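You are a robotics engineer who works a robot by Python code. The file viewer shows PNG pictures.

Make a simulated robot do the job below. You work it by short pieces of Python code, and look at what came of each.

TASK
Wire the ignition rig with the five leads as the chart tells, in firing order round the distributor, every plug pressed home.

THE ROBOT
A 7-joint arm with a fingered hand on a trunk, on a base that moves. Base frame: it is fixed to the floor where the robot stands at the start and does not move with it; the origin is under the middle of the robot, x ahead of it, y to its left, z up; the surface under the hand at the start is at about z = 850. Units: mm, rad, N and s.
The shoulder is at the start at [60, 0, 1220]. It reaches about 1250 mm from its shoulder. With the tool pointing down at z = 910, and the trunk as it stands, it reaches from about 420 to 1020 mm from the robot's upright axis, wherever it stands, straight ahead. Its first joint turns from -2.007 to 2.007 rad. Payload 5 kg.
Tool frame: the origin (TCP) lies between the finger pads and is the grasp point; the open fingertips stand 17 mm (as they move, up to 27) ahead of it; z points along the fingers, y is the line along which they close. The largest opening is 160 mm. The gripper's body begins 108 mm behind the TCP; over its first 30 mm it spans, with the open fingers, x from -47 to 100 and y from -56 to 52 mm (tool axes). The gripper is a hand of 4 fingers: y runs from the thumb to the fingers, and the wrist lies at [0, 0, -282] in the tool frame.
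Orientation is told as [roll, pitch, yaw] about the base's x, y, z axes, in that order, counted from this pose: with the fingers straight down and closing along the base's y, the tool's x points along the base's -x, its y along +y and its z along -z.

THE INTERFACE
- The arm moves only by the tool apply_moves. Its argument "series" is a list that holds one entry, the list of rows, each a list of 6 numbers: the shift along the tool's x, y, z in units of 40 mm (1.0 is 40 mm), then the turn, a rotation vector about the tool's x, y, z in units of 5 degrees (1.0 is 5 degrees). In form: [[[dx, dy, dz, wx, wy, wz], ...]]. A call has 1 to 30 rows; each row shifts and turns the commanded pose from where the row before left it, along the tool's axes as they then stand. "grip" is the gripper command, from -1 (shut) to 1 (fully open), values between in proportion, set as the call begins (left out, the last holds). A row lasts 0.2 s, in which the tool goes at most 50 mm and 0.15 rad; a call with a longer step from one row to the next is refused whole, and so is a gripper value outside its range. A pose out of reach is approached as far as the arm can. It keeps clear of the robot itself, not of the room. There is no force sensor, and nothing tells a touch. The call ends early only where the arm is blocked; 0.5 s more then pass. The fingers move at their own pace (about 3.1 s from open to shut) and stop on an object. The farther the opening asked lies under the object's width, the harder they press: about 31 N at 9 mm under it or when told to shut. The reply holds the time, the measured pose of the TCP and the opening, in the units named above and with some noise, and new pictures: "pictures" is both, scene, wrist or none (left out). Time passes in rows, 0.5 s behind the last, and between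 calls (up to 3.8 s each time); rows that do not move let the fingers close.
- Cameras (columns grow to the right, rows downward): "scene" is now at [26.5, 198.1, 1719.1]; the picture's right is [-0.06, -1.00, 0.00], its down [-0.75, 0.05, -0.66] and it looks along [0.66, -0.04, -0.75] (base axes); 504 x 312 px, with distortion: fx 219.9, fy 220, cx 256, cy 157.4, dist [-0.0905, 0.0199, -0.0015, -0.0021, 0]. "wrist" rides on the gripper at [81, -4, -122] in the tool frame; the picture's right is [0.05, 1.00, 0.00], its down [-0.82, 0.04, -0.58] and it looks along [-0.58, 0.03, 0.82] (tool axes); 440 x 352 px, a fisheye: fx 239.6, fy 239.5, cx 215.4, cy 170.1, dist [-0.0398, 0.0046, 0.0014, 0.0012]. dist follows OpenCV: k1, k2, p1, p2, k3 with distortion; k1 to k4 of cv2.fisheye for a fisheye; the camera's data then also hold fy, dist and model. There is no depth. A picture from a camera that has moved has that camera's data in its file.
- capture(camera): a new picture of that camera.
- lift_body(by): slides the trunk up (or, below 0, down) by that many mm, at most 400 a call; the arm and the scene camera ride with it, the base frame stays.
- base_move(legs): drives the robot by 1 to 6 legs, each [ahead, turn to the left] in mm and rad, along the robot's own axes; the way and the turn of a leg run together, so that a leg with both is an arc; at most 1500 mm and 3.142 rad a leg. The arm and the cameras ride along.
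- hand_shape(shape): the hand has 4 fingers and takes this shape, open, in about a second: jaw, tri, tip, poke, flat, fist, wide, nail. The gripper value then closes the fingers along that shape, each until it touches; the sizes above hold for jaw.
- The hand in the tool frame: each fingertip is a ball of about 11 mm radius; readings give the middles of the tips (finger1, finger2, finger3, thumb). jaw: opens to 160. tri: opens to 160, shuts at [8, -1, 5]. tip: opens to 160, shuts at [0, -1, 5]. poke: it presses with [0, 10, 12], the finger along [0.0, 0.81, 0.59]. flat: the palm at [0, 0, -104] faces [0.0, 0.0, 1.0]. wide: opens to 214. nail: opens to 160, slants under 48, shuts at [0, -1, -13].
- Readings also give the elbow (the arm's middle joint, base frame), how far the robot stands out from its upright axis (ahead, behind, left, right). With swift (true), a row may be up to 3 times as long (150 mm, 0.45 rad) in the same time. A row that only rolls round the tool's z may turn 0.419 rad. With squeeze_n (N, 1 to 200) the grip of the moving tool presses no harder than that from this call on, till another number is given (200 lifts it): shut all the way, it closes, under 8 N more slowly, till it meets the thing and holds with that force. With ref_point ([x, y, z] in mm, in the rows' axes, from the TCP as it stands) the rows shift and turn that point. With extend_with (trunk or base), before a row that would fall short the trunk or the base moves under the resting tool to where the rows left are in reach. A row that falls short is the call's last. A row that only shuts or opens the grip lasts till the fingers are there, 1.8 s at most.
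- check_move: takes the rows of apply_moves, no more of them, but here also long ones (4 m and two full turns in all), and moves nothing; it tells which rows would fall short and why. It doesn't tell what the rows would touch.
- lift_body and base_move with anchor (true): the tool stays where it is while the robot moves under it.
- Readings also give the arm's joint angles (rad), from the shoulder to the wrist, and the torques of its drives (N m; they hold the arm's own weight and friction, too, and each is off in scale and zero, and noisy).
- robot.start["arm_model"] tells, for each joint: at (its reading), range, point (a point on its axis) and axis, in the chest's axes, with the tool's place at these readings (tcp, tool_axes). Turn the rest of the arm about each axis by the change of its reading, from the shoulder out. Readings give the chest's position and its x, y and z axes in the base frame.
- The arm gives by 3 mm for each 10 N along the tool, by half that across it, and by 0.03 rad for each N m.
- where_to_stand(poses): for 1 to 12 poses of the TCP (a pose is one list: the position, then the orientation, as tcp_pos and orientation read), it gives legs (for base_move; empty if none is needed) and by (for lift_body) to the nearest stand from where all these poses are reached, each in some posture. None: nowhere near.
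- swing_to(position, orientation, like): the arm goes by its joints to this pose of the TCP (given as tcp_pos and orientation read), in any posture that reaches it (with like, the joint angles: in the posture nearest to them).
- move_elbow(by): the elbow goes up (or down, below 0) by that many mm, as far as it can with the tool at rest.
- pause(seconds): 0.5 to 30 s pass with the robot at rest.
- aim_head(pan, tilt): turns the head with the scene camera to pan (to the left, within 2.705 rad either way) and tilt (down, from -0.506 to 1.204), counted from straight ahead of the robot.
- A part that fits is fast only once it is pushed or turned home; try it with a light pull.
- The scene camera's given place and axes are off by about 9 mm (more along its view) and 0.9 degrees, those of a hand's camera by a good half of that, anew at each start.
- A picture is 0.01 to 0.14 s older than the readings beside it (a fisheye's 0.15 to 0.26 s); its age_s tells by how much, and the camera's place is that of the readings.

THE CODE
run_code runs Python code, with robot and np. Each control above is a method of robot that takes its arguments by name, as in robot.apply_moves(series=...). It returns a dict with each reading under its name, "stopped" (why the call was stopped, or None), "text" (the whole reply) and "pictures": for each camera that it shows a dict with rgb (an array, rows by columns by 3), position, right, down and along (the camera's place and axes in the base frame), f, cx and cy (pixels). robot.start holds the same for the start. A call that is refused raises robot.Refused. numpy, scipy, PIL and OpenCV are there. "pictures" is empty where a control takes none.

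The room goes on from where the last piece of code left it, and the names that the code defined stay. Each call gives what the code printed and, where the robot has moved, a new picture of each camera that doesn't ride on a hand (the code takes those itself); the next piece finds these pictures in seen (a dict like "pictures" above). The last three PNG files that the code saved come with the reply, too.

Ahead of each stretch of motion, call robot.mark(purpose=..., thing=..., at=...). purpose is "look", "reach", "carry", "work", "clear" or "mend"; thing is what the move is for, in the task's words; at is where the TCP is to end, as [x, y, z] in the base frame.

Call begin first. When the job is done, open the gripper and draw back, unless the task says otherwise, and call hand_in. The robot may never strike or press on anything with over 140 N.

Request:
begin()

```text
The code runs in /workdir/runs/start0.
clock: 0.0
tcp_pos: [446.1, 455.8, 1179.8]
orientation: [0.001, -0.001, 0.0]
grip_width: 159.8
shape: jaw
fingertips: [[29.6, 89.5, 7.5], [-0.1, 90.2, 7.2], [-29.8, 90.0, 7.0], [0.3, -92.1, 4.5]]
joint angles: [-0.578, 0.323, 0.351, 1.857, -0.131, 0.984, -0.585]
joint torques: [-0.36, -25.11, 2.2, -15.46, -0.08, 0.24, -0.14]
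elbow: [217.2, 117.3, 1682.9]
trunk travel left (down, up): [-575.0, 415.0]
robot x, y, heading: [0.6, 2.0, -0.003]
stands out: [511.0, 310.0, 559.0, 350.0]
chest position: [-0.2, 0.1, 1220.0]
chest axes: [[1.0, 0.0, 0.0], [0.0, 1.0, -0.0002], [0.0, 0.0002, 1.0]]
head pan, tilt: [-0.063, 0.85]
at 0 s; pictures: scene
```

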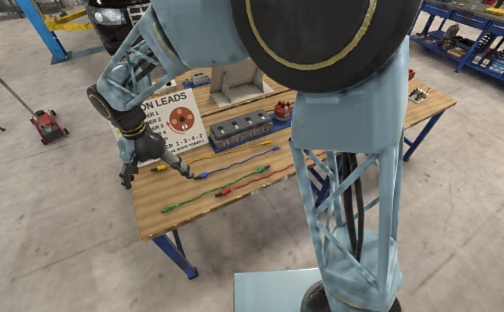

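```python
import numpy as np, cv2
from PIL import Image
print(robot.start.keys())
print(robot.start['text'])
print(robot.start['arm_model'])
def save(p,name,s=3,crop=None):
    im=p['rgb']
    if crop: im=im[crop[1]:crop[3],crop[0]:crop[2]]
    im=cv2.resize(im,None,fx=s,fy=s,interpolation=cv2.INTER_CUBIC)
    Image.fromarray(im).save(name)
r=robot.capture(camera='scene'); ps=r['pictures']['scene']
print({k:v for k,v in ps.items() if k!='rgb'})
save(ps,'s0.png',3)
r=robot.capture(camera='wrist'); pw=r['pictures']['wrist']
print({k:v for k,v in pw.items() if k!='rgb'})
save(pw,'w0.png',3)
```

```text
dict_keys(['stopped', 'text', 'clock', 'tcp_pos', 'orientation', 'grip_width', 'shape', 'fingertips', 'joint angles', 'joint torques', 'elbow', 'trunk travel left (down, up)', 'robot x, y, heading', 'stands out', 'chest position', 'chest axes', 'head pan, tilt', 'pictures', 'arm_model'])
clock: 0.0
tcp_pos: [446.1, 455.8, 1179.8]
orientation: [0.001, -0.001, 0.0]
grip_width: 159.8
shape: jaw
fingertips: [[29.6, 89.5, 7.5], [-0.1, 90.2, 7.2], [-29.8, 90.0, 7.0], [0.3, -92.1, 4.5]]
joint angles: [-0.578, 0.323, 0.351, 1.857, -0.131, 0.984, -0.585]
joint torques: [-0.36, -25.11, 2.2, -15.46, -0.08, 0.24, -0.14]
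elbow: [217.2, 117.3, 1682.9]
trunk travel left (down, up): [-575.0, 415.0]
robot x, y, heading: [0.6, 2.0, -0.003]
stands out: [511.0, 310.0, 559.0, 350.0]
chest position: [-0.2, 0.1, 1220.0]
chest axes: [[1.0, 0.0, 0.0], [0.0, 1.0, -0.0002], [0.0, 0.0002, 1.0]]
head pan, tilt: [-0.063, 0.85]
{'at': [-0.5784, 0.32236, 0.35064, 1.85773, -0.13177, 0.98384, -0.58521], 'range': [[-1.95477, 1.95477], [-0.31416, 2.70526], [-2.56563, 2.56563], [0.03491, 2.56563], [-2.86234, 2.86234], [-2.00713, 2.00713], [-3.00197, 3.00197]], 'point': [[59.9, -0.3, -99.9], [59.9, -0.3, 0.1], [99.7, 25.6, 142.1], [216.5, 119.6, 460.7], [302.1, 238.6, 414.8], [446.3, 456.0, 241.3], [446.3, 456.0, 171.3]], 'axis': [[0.0, 0.0002, -1.0], [-0.5467, 0.8373, 0.0002], [0.2653, 0.173, 0.9485], [-0.7863, 0.6082, 0.109], [0.4601, 0.6941, -0.5536], [-0.8337, 0.5523, -0.0004], [0.0005, 0.0, -1.0]], 'slides': [False, False, False, False, False, False, False], 'tcp': [446.4, 456.0, -40.4], 'tool_axes': [[-1.0, -0.0001, -0.0005], [-0.0001, 1.0, 0.0], [0.0005, 0.0, -1.0]]}
{'position': array([  26.5,  198.1, 1719.1]), 'right': array([-6.24e-02, -9.98e-01,  2.00e-04]), 'down': array([-0.7501,  0.0468, -0.6597]), 'along': array([ 0.6584, -0.0414, -0.7515]), 'f': 219.9, 'cx': 256.0, 'cy': 157.4, 'fy': 220.0, 'dist': array([-0.0905,  0.0199, -0.0015, -0.0021,  0.    ]), 'model': 'radial', 'age_s': 0.033}
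{'position': array([ 366.2,  451.4, 1301.2]), 'right': array([-5.080e-02,  9.987e-01, -7.000e-04]), 'down': array([0.8144, 0.0418, 0.5788]), 'along': array([ 0.578 ,  0.0289, -0.8155]), 'f': 239.6, 'cx': 215.4, 'cy': 170.1, 'fy': 239.5, 'dist': array([-0.0398,  0.0046,  0.0014,  0.0012]), 'model': 'fisheye', 'age_s': 0.183}
at 0 s; pictures: s0.png, w0.png
```

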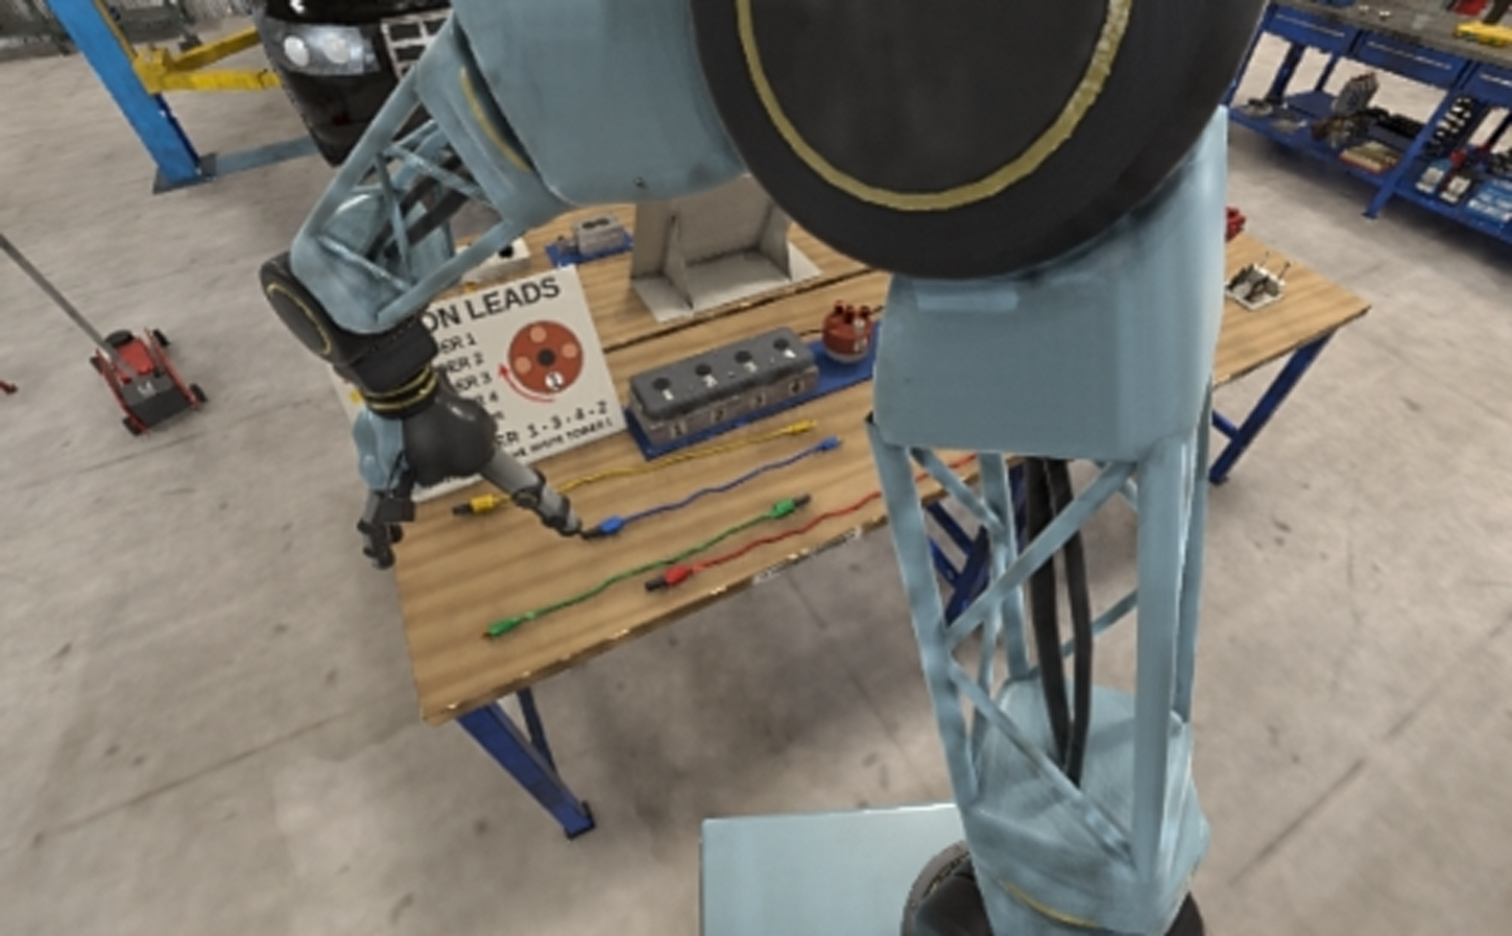

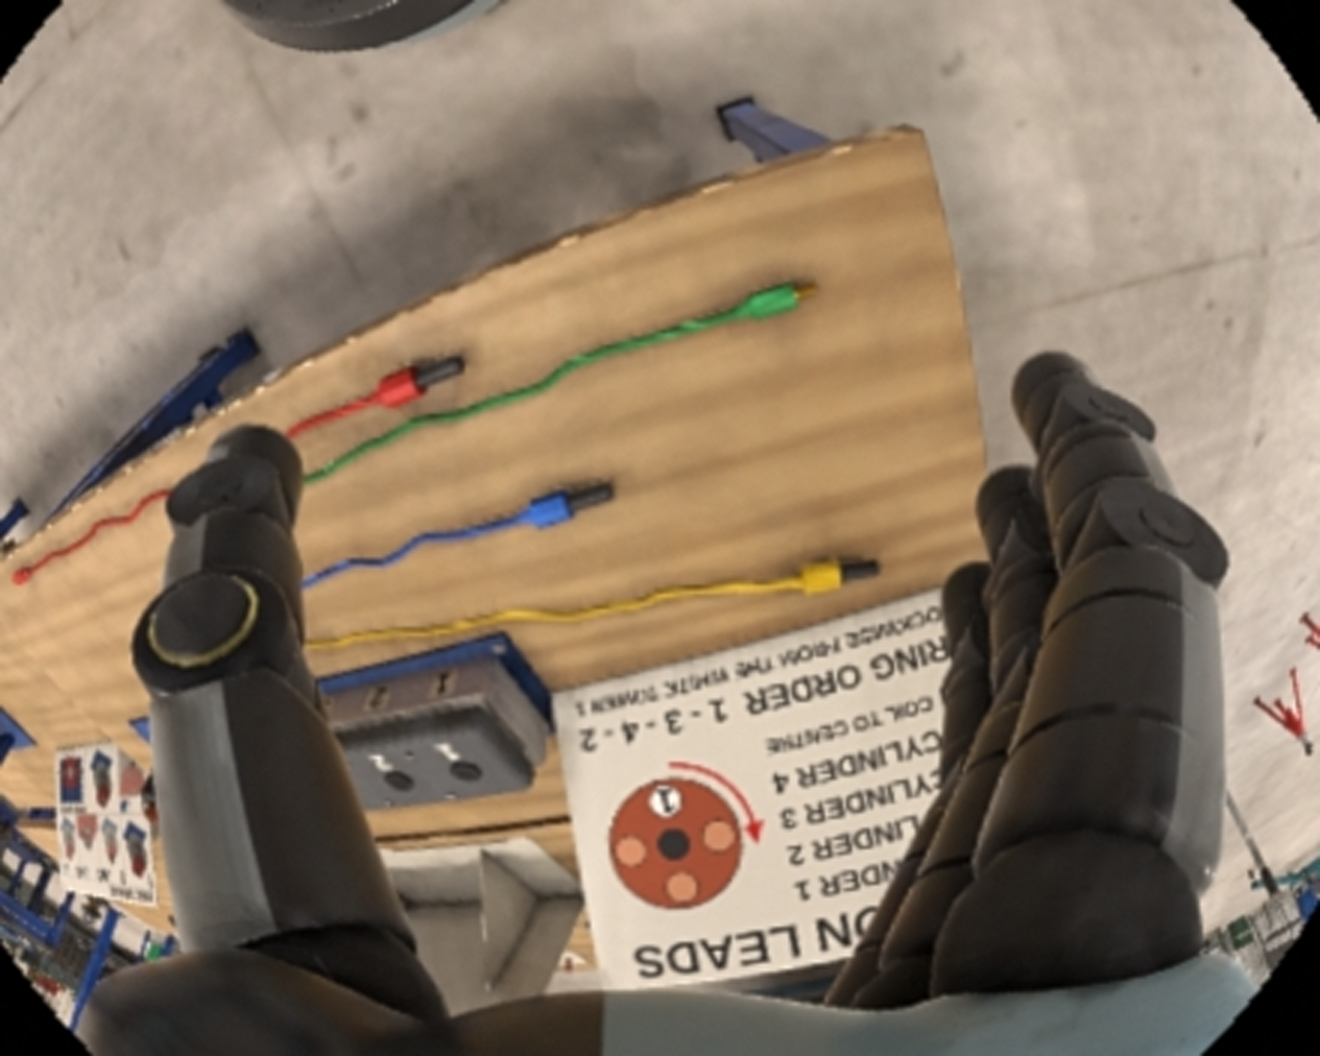

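```python
from scipy.spatial.transform import Rotation as Rot
np.set_printoptions(precision=1,suppress=True,linewidth=150)
def ray(p,u,v):
    K=np.array([[p['f'],0,p['cx']],[0,p['fy'],p['cy']],[0,0,1.]])
    pt=np.array([[[u,v]]],float)
    if p['model']=='fisheye':
        x=(u-p['cx'])/p['f']; y=(v-p['cy'])/p['fy']; td=np.hypot(x,y); t=td; k=p['dist']
        for _ in range(30):
            t=td/(1+k[0]*t**2+k[1]*t**4+k[2]*t**6+k[3]*t**8)
        d=np.array([np.sin(t)*x/max(td,1e-9),np.sin(t)*y/max(td,1e-9),np.cos(t)])
    else:
        n=cv2.undistortPointsIter(pt,K,np.array(p['dist']),None,None,(3,100,1e-9))[0,0]
        d=np.array([n[0],n[1],1.])
    w=d[0]*np.array(p['right'])+d[1]*np.array(p['down'])+d[2]*np.array(p['along'])
    return np.array(p['position'],float),w/np.linalg.norm(w)
def onz(p,u,v,z):
    o,d=ray(p,u,v); return o+d*(z-o[2])/d[2]
def proj(p,X):
    X=np.atleast_2d(np.array(X,float))-p['position']
    c=np.stack([X@p['right'],X@p['down'],X@p['along']],1); k=p['dist']
    if p['model']=='fisheye':
        r=np.hypot(c[:,0],c[:,1]); t=np.arctan2(r,c[:,2]); td=t*(1+k[0]*t**2+k[1]*t**4+k[2]*t**6+k[3]*t**8)
        x=td*c[:,0]/np.maximum(r,1e-9); y=td*c[:,1]/np.maximum(r,1e-9)
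    else:
        a=c[:,0]/c[:,2]; b=c[:,1]/c[:,2]; r2=a*a+b*b; f=1+k[0]*r2+k[1]*r2**2+k[4]*r2**3
        x=a*f+2*k[2]*a*b+k[3]*(r2+2*a*a); y=b*f+k[2]*(r2+2*b*b)+2*k[3]*a*b
    return np.stack([p['f']*x+p['cx'],p['fy']*y+p['cy']],1)
def tri(obs):
    A=np.zeros((3,3));b=np.zeros(3);rs=[]
    for p,u,v in obs:
        o,d=ray(p,u,v); M=np.eye(3)-np.outer(d,d); A+=M;b+=M@o; rs.append((o,M))
    X=np.linalg.solve(A,b)
    return X,[round(float(np.linalg.norm(M@(X-o))),1) for o,M in rs]
def px(u,v,s=3,crop=(0,0)): return ((u+.5)/s-.5+crop[0],(v+.5)/s-.5+crop[1])
S0,W0=ps,pw
for n,a,b in [('corner',(425,720),(920,130)),('greenL',(503,627),(773,301)),('redL',(678,575),(398,388)),('blueL',(610,526),(548,510)),('yelL',(484,503),(822,578)),('hole1',(660,384),(465,770)),('hole2',(704,370),(398,780)),('chartc',(545,357),(674,845))]:
    print(n,tri([(S0,*px(*a)),(W0,*px(*b))]), onz(S0,*px(*a),850))
for n,a in [('edge',(880,525)),('corner2',(1368,307)),('greenR',(785,510)),('blueR',(828,444)),('yelR',(803,428)),('dist',(848,360)),('plate',(648,458))]:
    print(n,onz(S0,*px(*a),850))
save(S0,'s0.png',8,(195,85,305,165))
```

```text
corner (array([378.1, 638.6, 839.1]), [8.8, 8.8]) [372.2 642.3 850. ]
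greenL (array([493.4, 539.1, 889.7]), [7.3, 7.3]) [510.3 560.9 850. ]
redL (array([563.5, 298.4, 891.1]), [2.4, 2.4]) [587.3 303.9 850. ]
blueL (array([636.2, 400.4, 921.2]), [1.3, 1.3]) [688.7 418.4 850. ]
yelL (array([624. , 564.1, 998.9]), [1.7, 1.7]) [750.1 640.5 850. ]
hole1 (array([880.9, 326.2, 975.3]), [7.8, 7.8]) [1037.6  352.4  850. ]
hole2 (array([926.4, 253. , 964.7]), [7.1, 7.1]) [1075.1  264.8  850. ]
chartc (array([ 900.3,  506.9, 1027.8]), [10.5, 10.5]) [1140.8  599.1  850. ]
edge [663.3 -25.1 850. ]
corner2 [ 1240.9 -1376.3   850. ]
greenR [704.6 128.6 850. ]
blueR [852.   38.2 850. ]
yelR [896.   79.9 850. ]
dist [1089.2  -32.9  850. ]
plate [837.5 364.4 850. ]
at 0 s; pictures: s0.png
```

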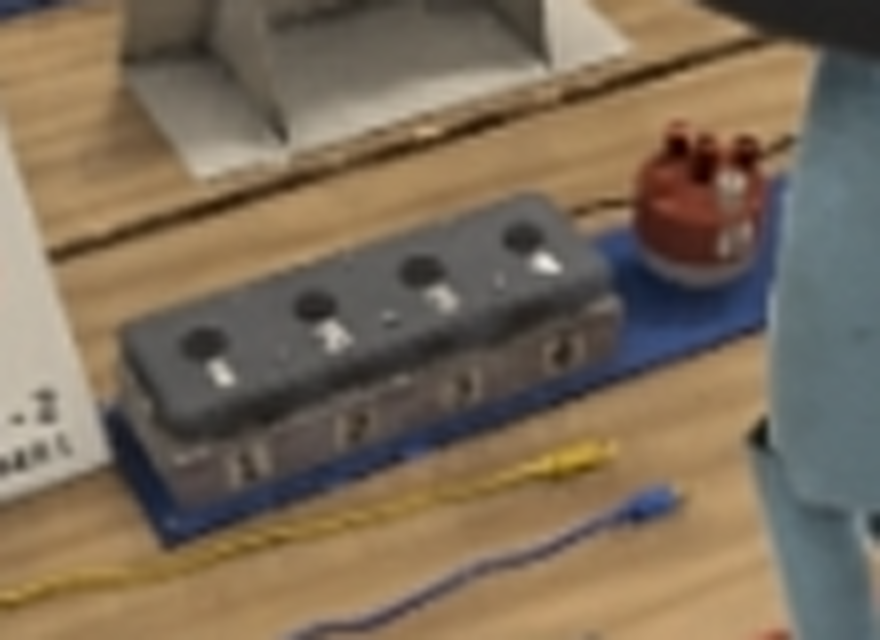

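```python
robot.mark(purpose='reach',thing='ignition rig',at=[456,444,1180])
r=robot.base_move(legs=[[0,-0.58],[275,0]])
print(r['text'])
S1=r['pictures']['scene']; W1=robot.capture(camera='wrist')['pictures']['wrist']
save(S1,'s1.png',3); save(W1,'w1.png',3)
```

```text
clock: 3.4
tcp_pos: [852.8, -12.8, 1178.6]
orientation: [-0.001, 0.003, -0.578]
grip_width: 159.8
shape: jaw
fingertips: [[29.5, 89.7, 5.7], [0.3, 89.3, 5.9], [-30.1, 89.6, 6.0], [0.3, -92.1, 4.5]]
joint angles: [-0.578, 0.323, 0.351, 1.857, -0.131, 0.986, -0.586]
joint torques: [-1.19, -27.22, 2.44, -16.45, 0.12, 0.43, -0.21]
elbow: [476.0, -168.4, 1682.0]
trunk travel left (down, up): [-575.0, 415.0]
robot x, y, heading: [226.3, -150.3, -0.577]
stands out: [514.0, 310.0, 559.0, 350.0]
chest position: [229.1, -149.7, 1219.2]
chest axes: [[0.8373, -0.5467, -0.0015], [0.5467, 0.8373, -0.0002], [0.0014, -0.0006, 1.0]]
head pan, tilt: [-0.063, 0.852]
at 3 s; pictures: scene, s1.png, w1.png
```

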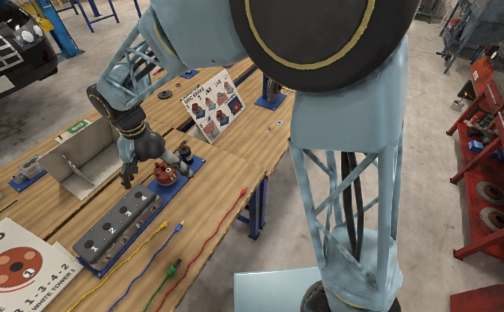

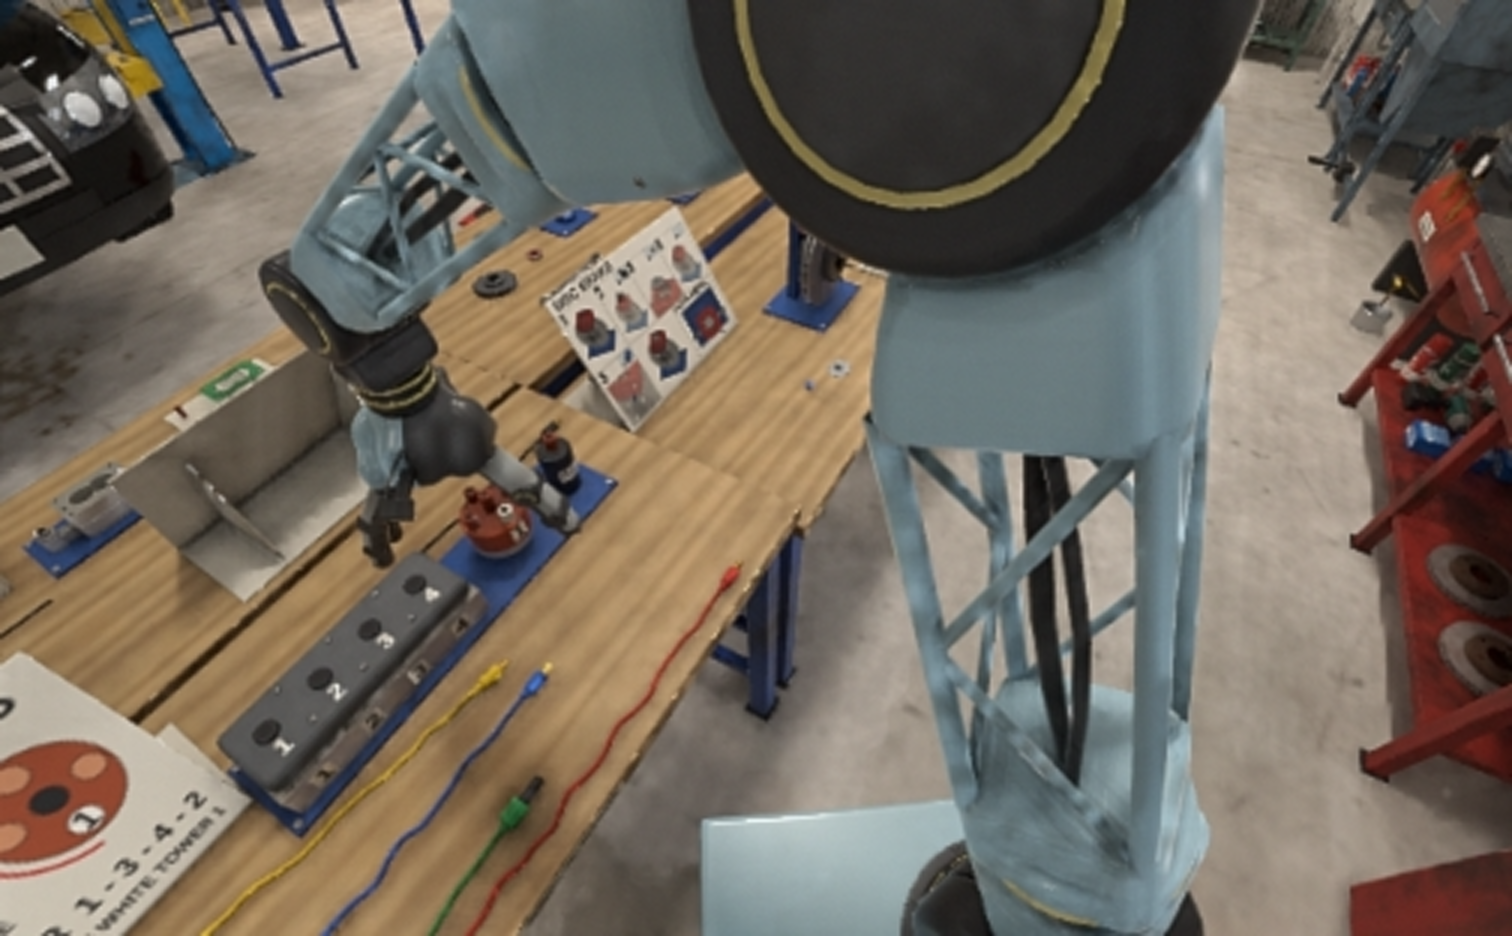

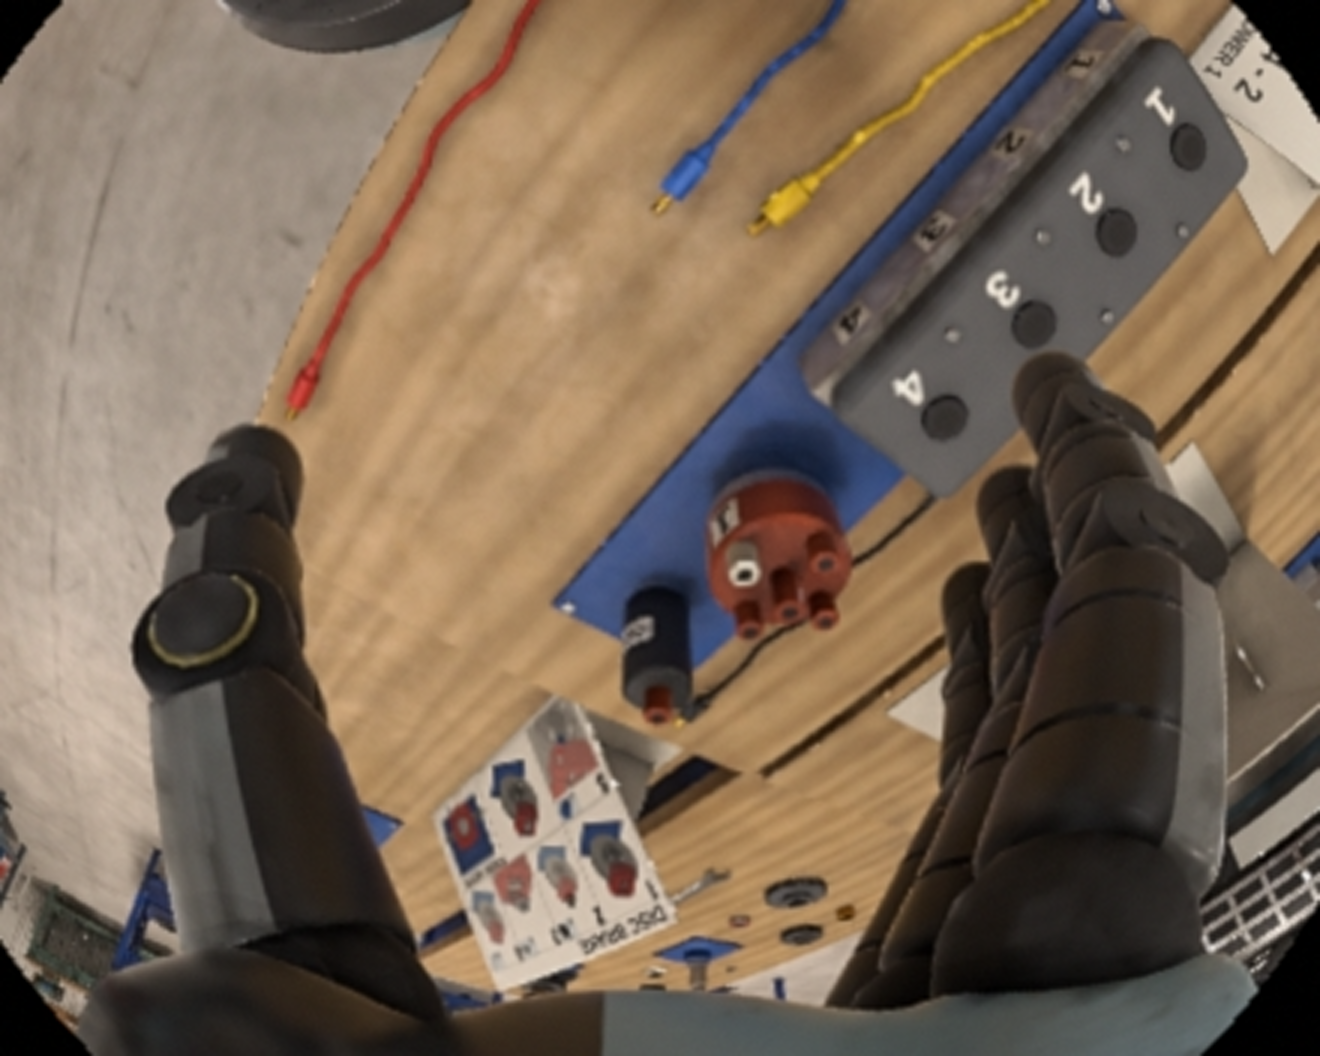

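```python
r=robot.base_move(legs=[[0,0.45]])
S2=r['pictures']['scene']; W2=robot.capture(camera='wrist')['pictures']['wrist']
r=robot.base_move(legs=[[0,0.54]])
print(r['text'])
S3=r['pictures']['scene']; W3=robot.capture(camera='wrist')['pictures']['wrist']
save(S2,'s2.png',3); save(W2,'w2.png',3); save(S3,'s3.png',3)
```

```text
clock: 7.4
tcp_pos: [450.1, 448.5, 1178.6]
orientation: [-0.002, -0.002, 0.421]
grip_width: 159.8
shape: jaw
fingertips: [[29.5, 89.7, 5.7], [0.3, 89.3, 5.9], [-30.1, 89.6, 6.0], [0.3, -92.1, 4.5]]
joint angles: [-0.578, 0.321, 0.351, 1.861, -0.133, 0.983, -0.583]
joint torques: [0.7, -25.14, 1.87, -14.52, -0.06, 0.15, -0.11]
elbow: [377.5, 45.7, 1679.5]
trunk travel left (down, up): [-575.0, 415.0]
robot x, y, heading: [229.0, -145.9, 0.422]
stands out: [510.0, 310.0, 558.0, 350.0]
chest position: [228.1, -148.9, 1219.6]
chest axes: [[0.9129, 0.4082, -0.0001], [-0.4082, 0.9129, 0.0], [0.0001, 0.0001, 1.0]]
head pan, tilt: [-0.063, 0.85]
at 7 s; pictures: scene, s2.png, w2.png, s3.png
```

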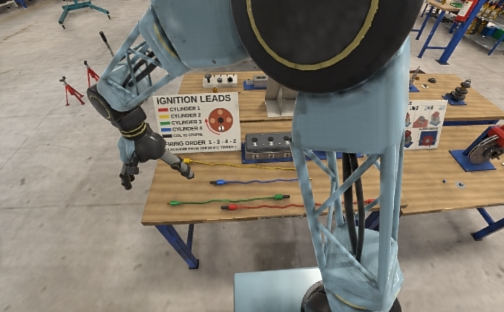

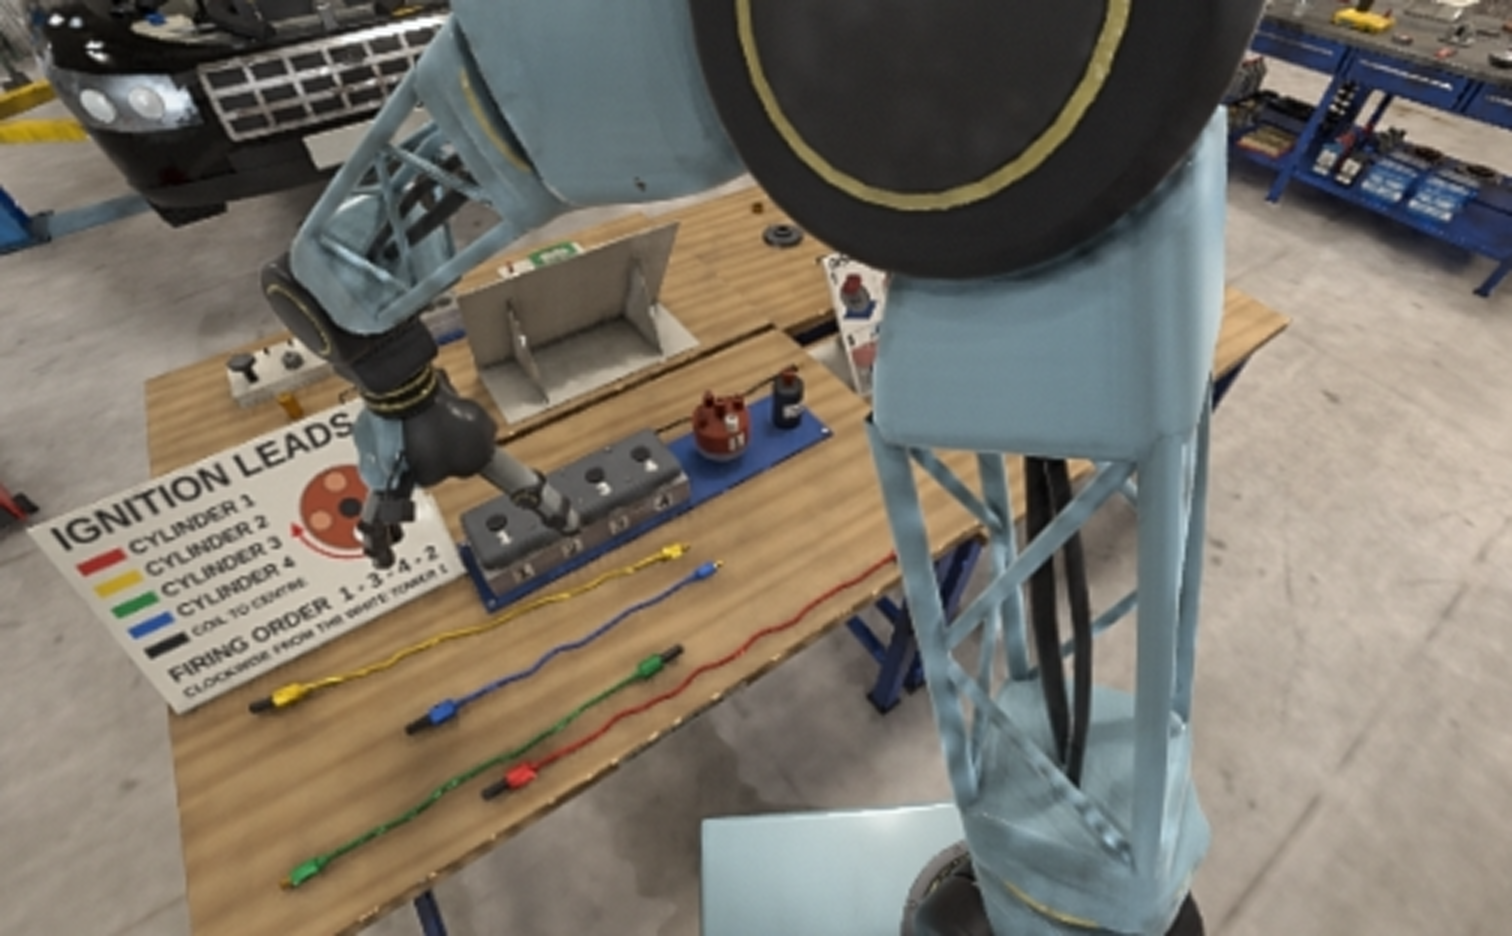

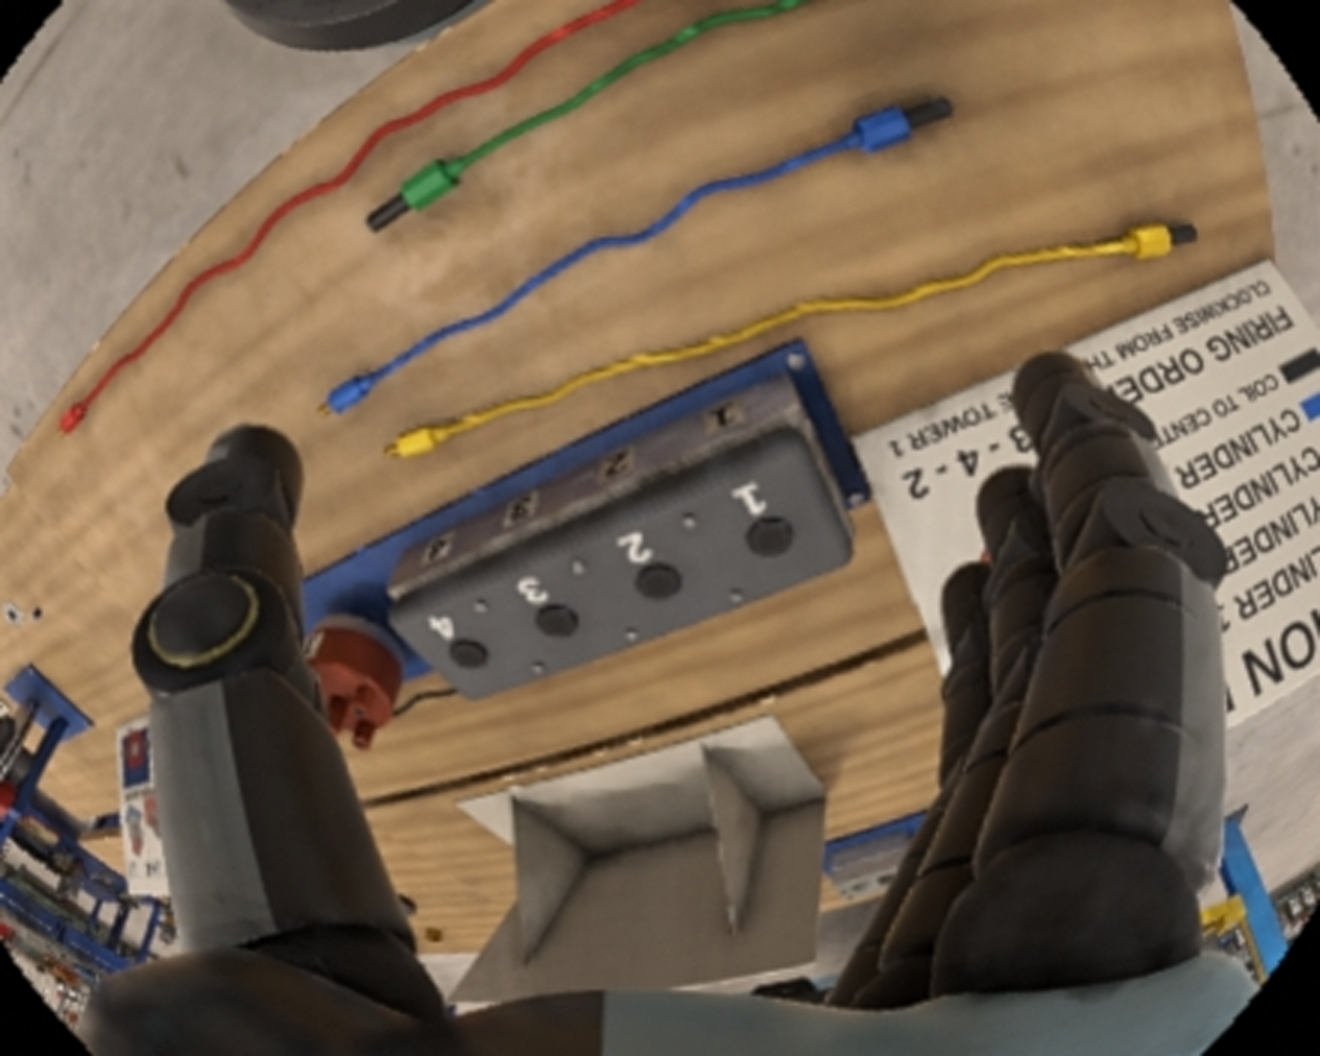

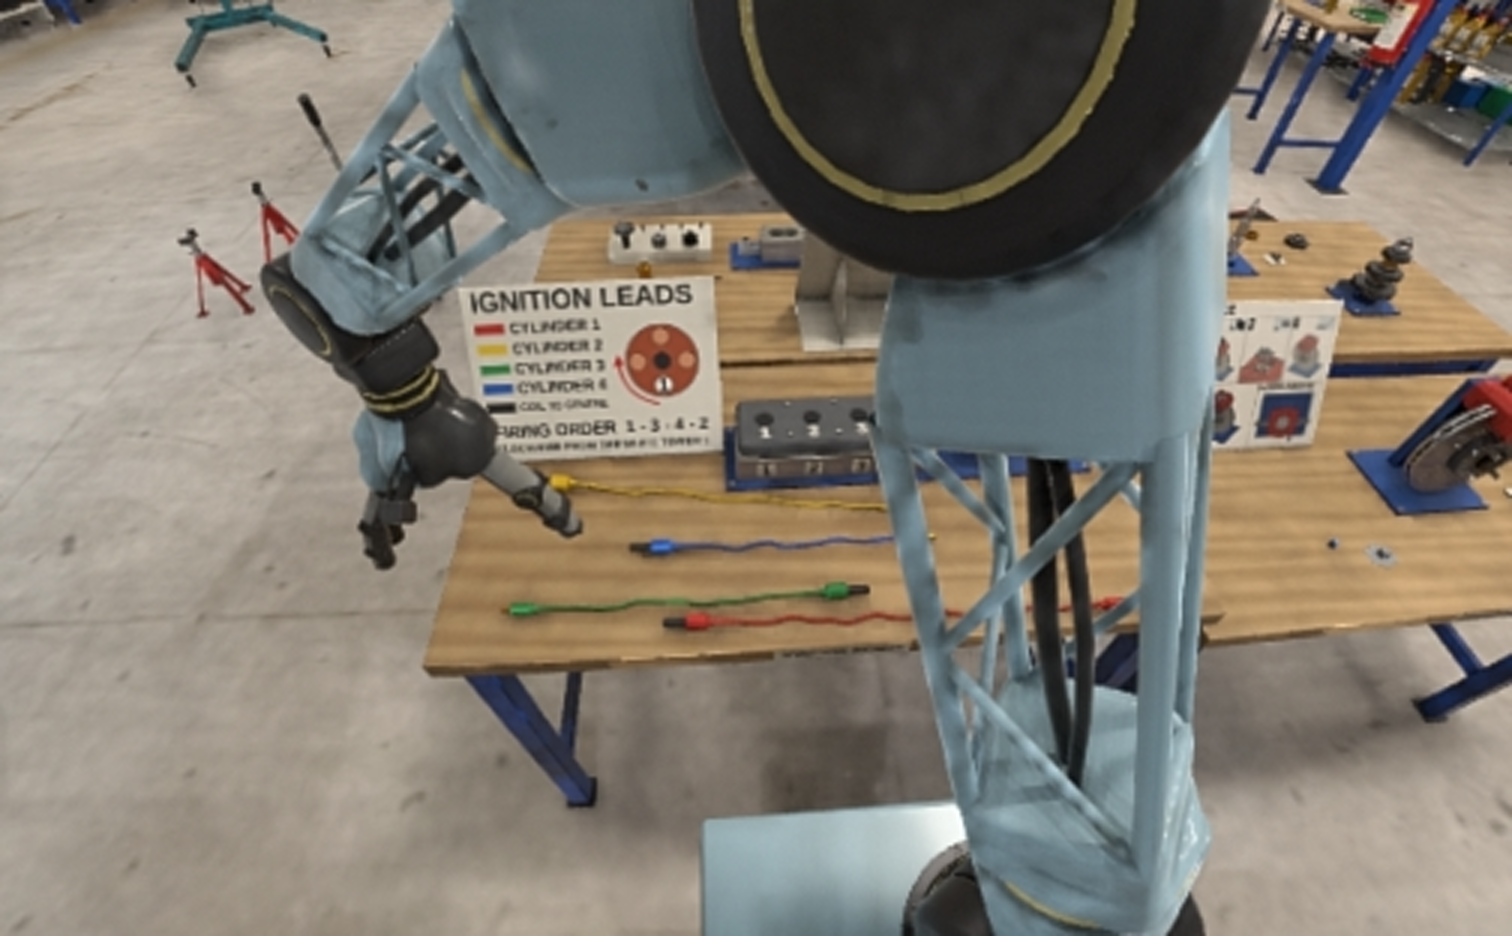

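```python
from PIL import ImageDraw
def zoom(p,crop,s=8,name=None,marks=None,step=10,gain=1.0):
    im=p['rgb'][crop[1]:crop[3],crop[0]:crop[2]]
    if gain!=1: im=(255*(im/255.)**(1/gain)).astype(np.uint8)
    im=Image.fromarray(cv2.resize(im,None,fx=s,fy=s,interpolation=cv2.INTER_CUBIC)); d=ImageDraw.Draw(im)
    for u in range(-(-crop[0]//step)*step,crop[2],step):
        x=(u-crop[0]+.5)*s; d.line([x,0,x,8],fill=(0,255,255)); d.text((x+2,8),str(u),fill=(0,255,255))
    for v in range(-(-crop[1]//step)*step,crop[3],step):
        y=(v-crop[1]+.5)*s; d.line([0,y,8,y],fill=(0,255,255)); d.text((10,y-5),str(v),fill=(0,255,255))
    if marks is not None:
        for m in marks:
            x=(m[0]-crop[0]+.5)*s-.5;y=(m[1]-crop[1]+.5)*s-.5; d.ellipse([x-1.5,y-1.5,x+1.5,y+1.5],fill=(0,255,0))
    if name: im.save(name)
    return im
zoom(W1,(175,140,325,250),8,'a.png',gain=1.3)
zoom(W2,(90,130,290,255),7,'b.png',gain=1.3)
zoom(S2,(150,105,290,210),9,'c.png',gain=1.3)
```

```text
at 7 s; pictures: a.png, b.png, c.png
```

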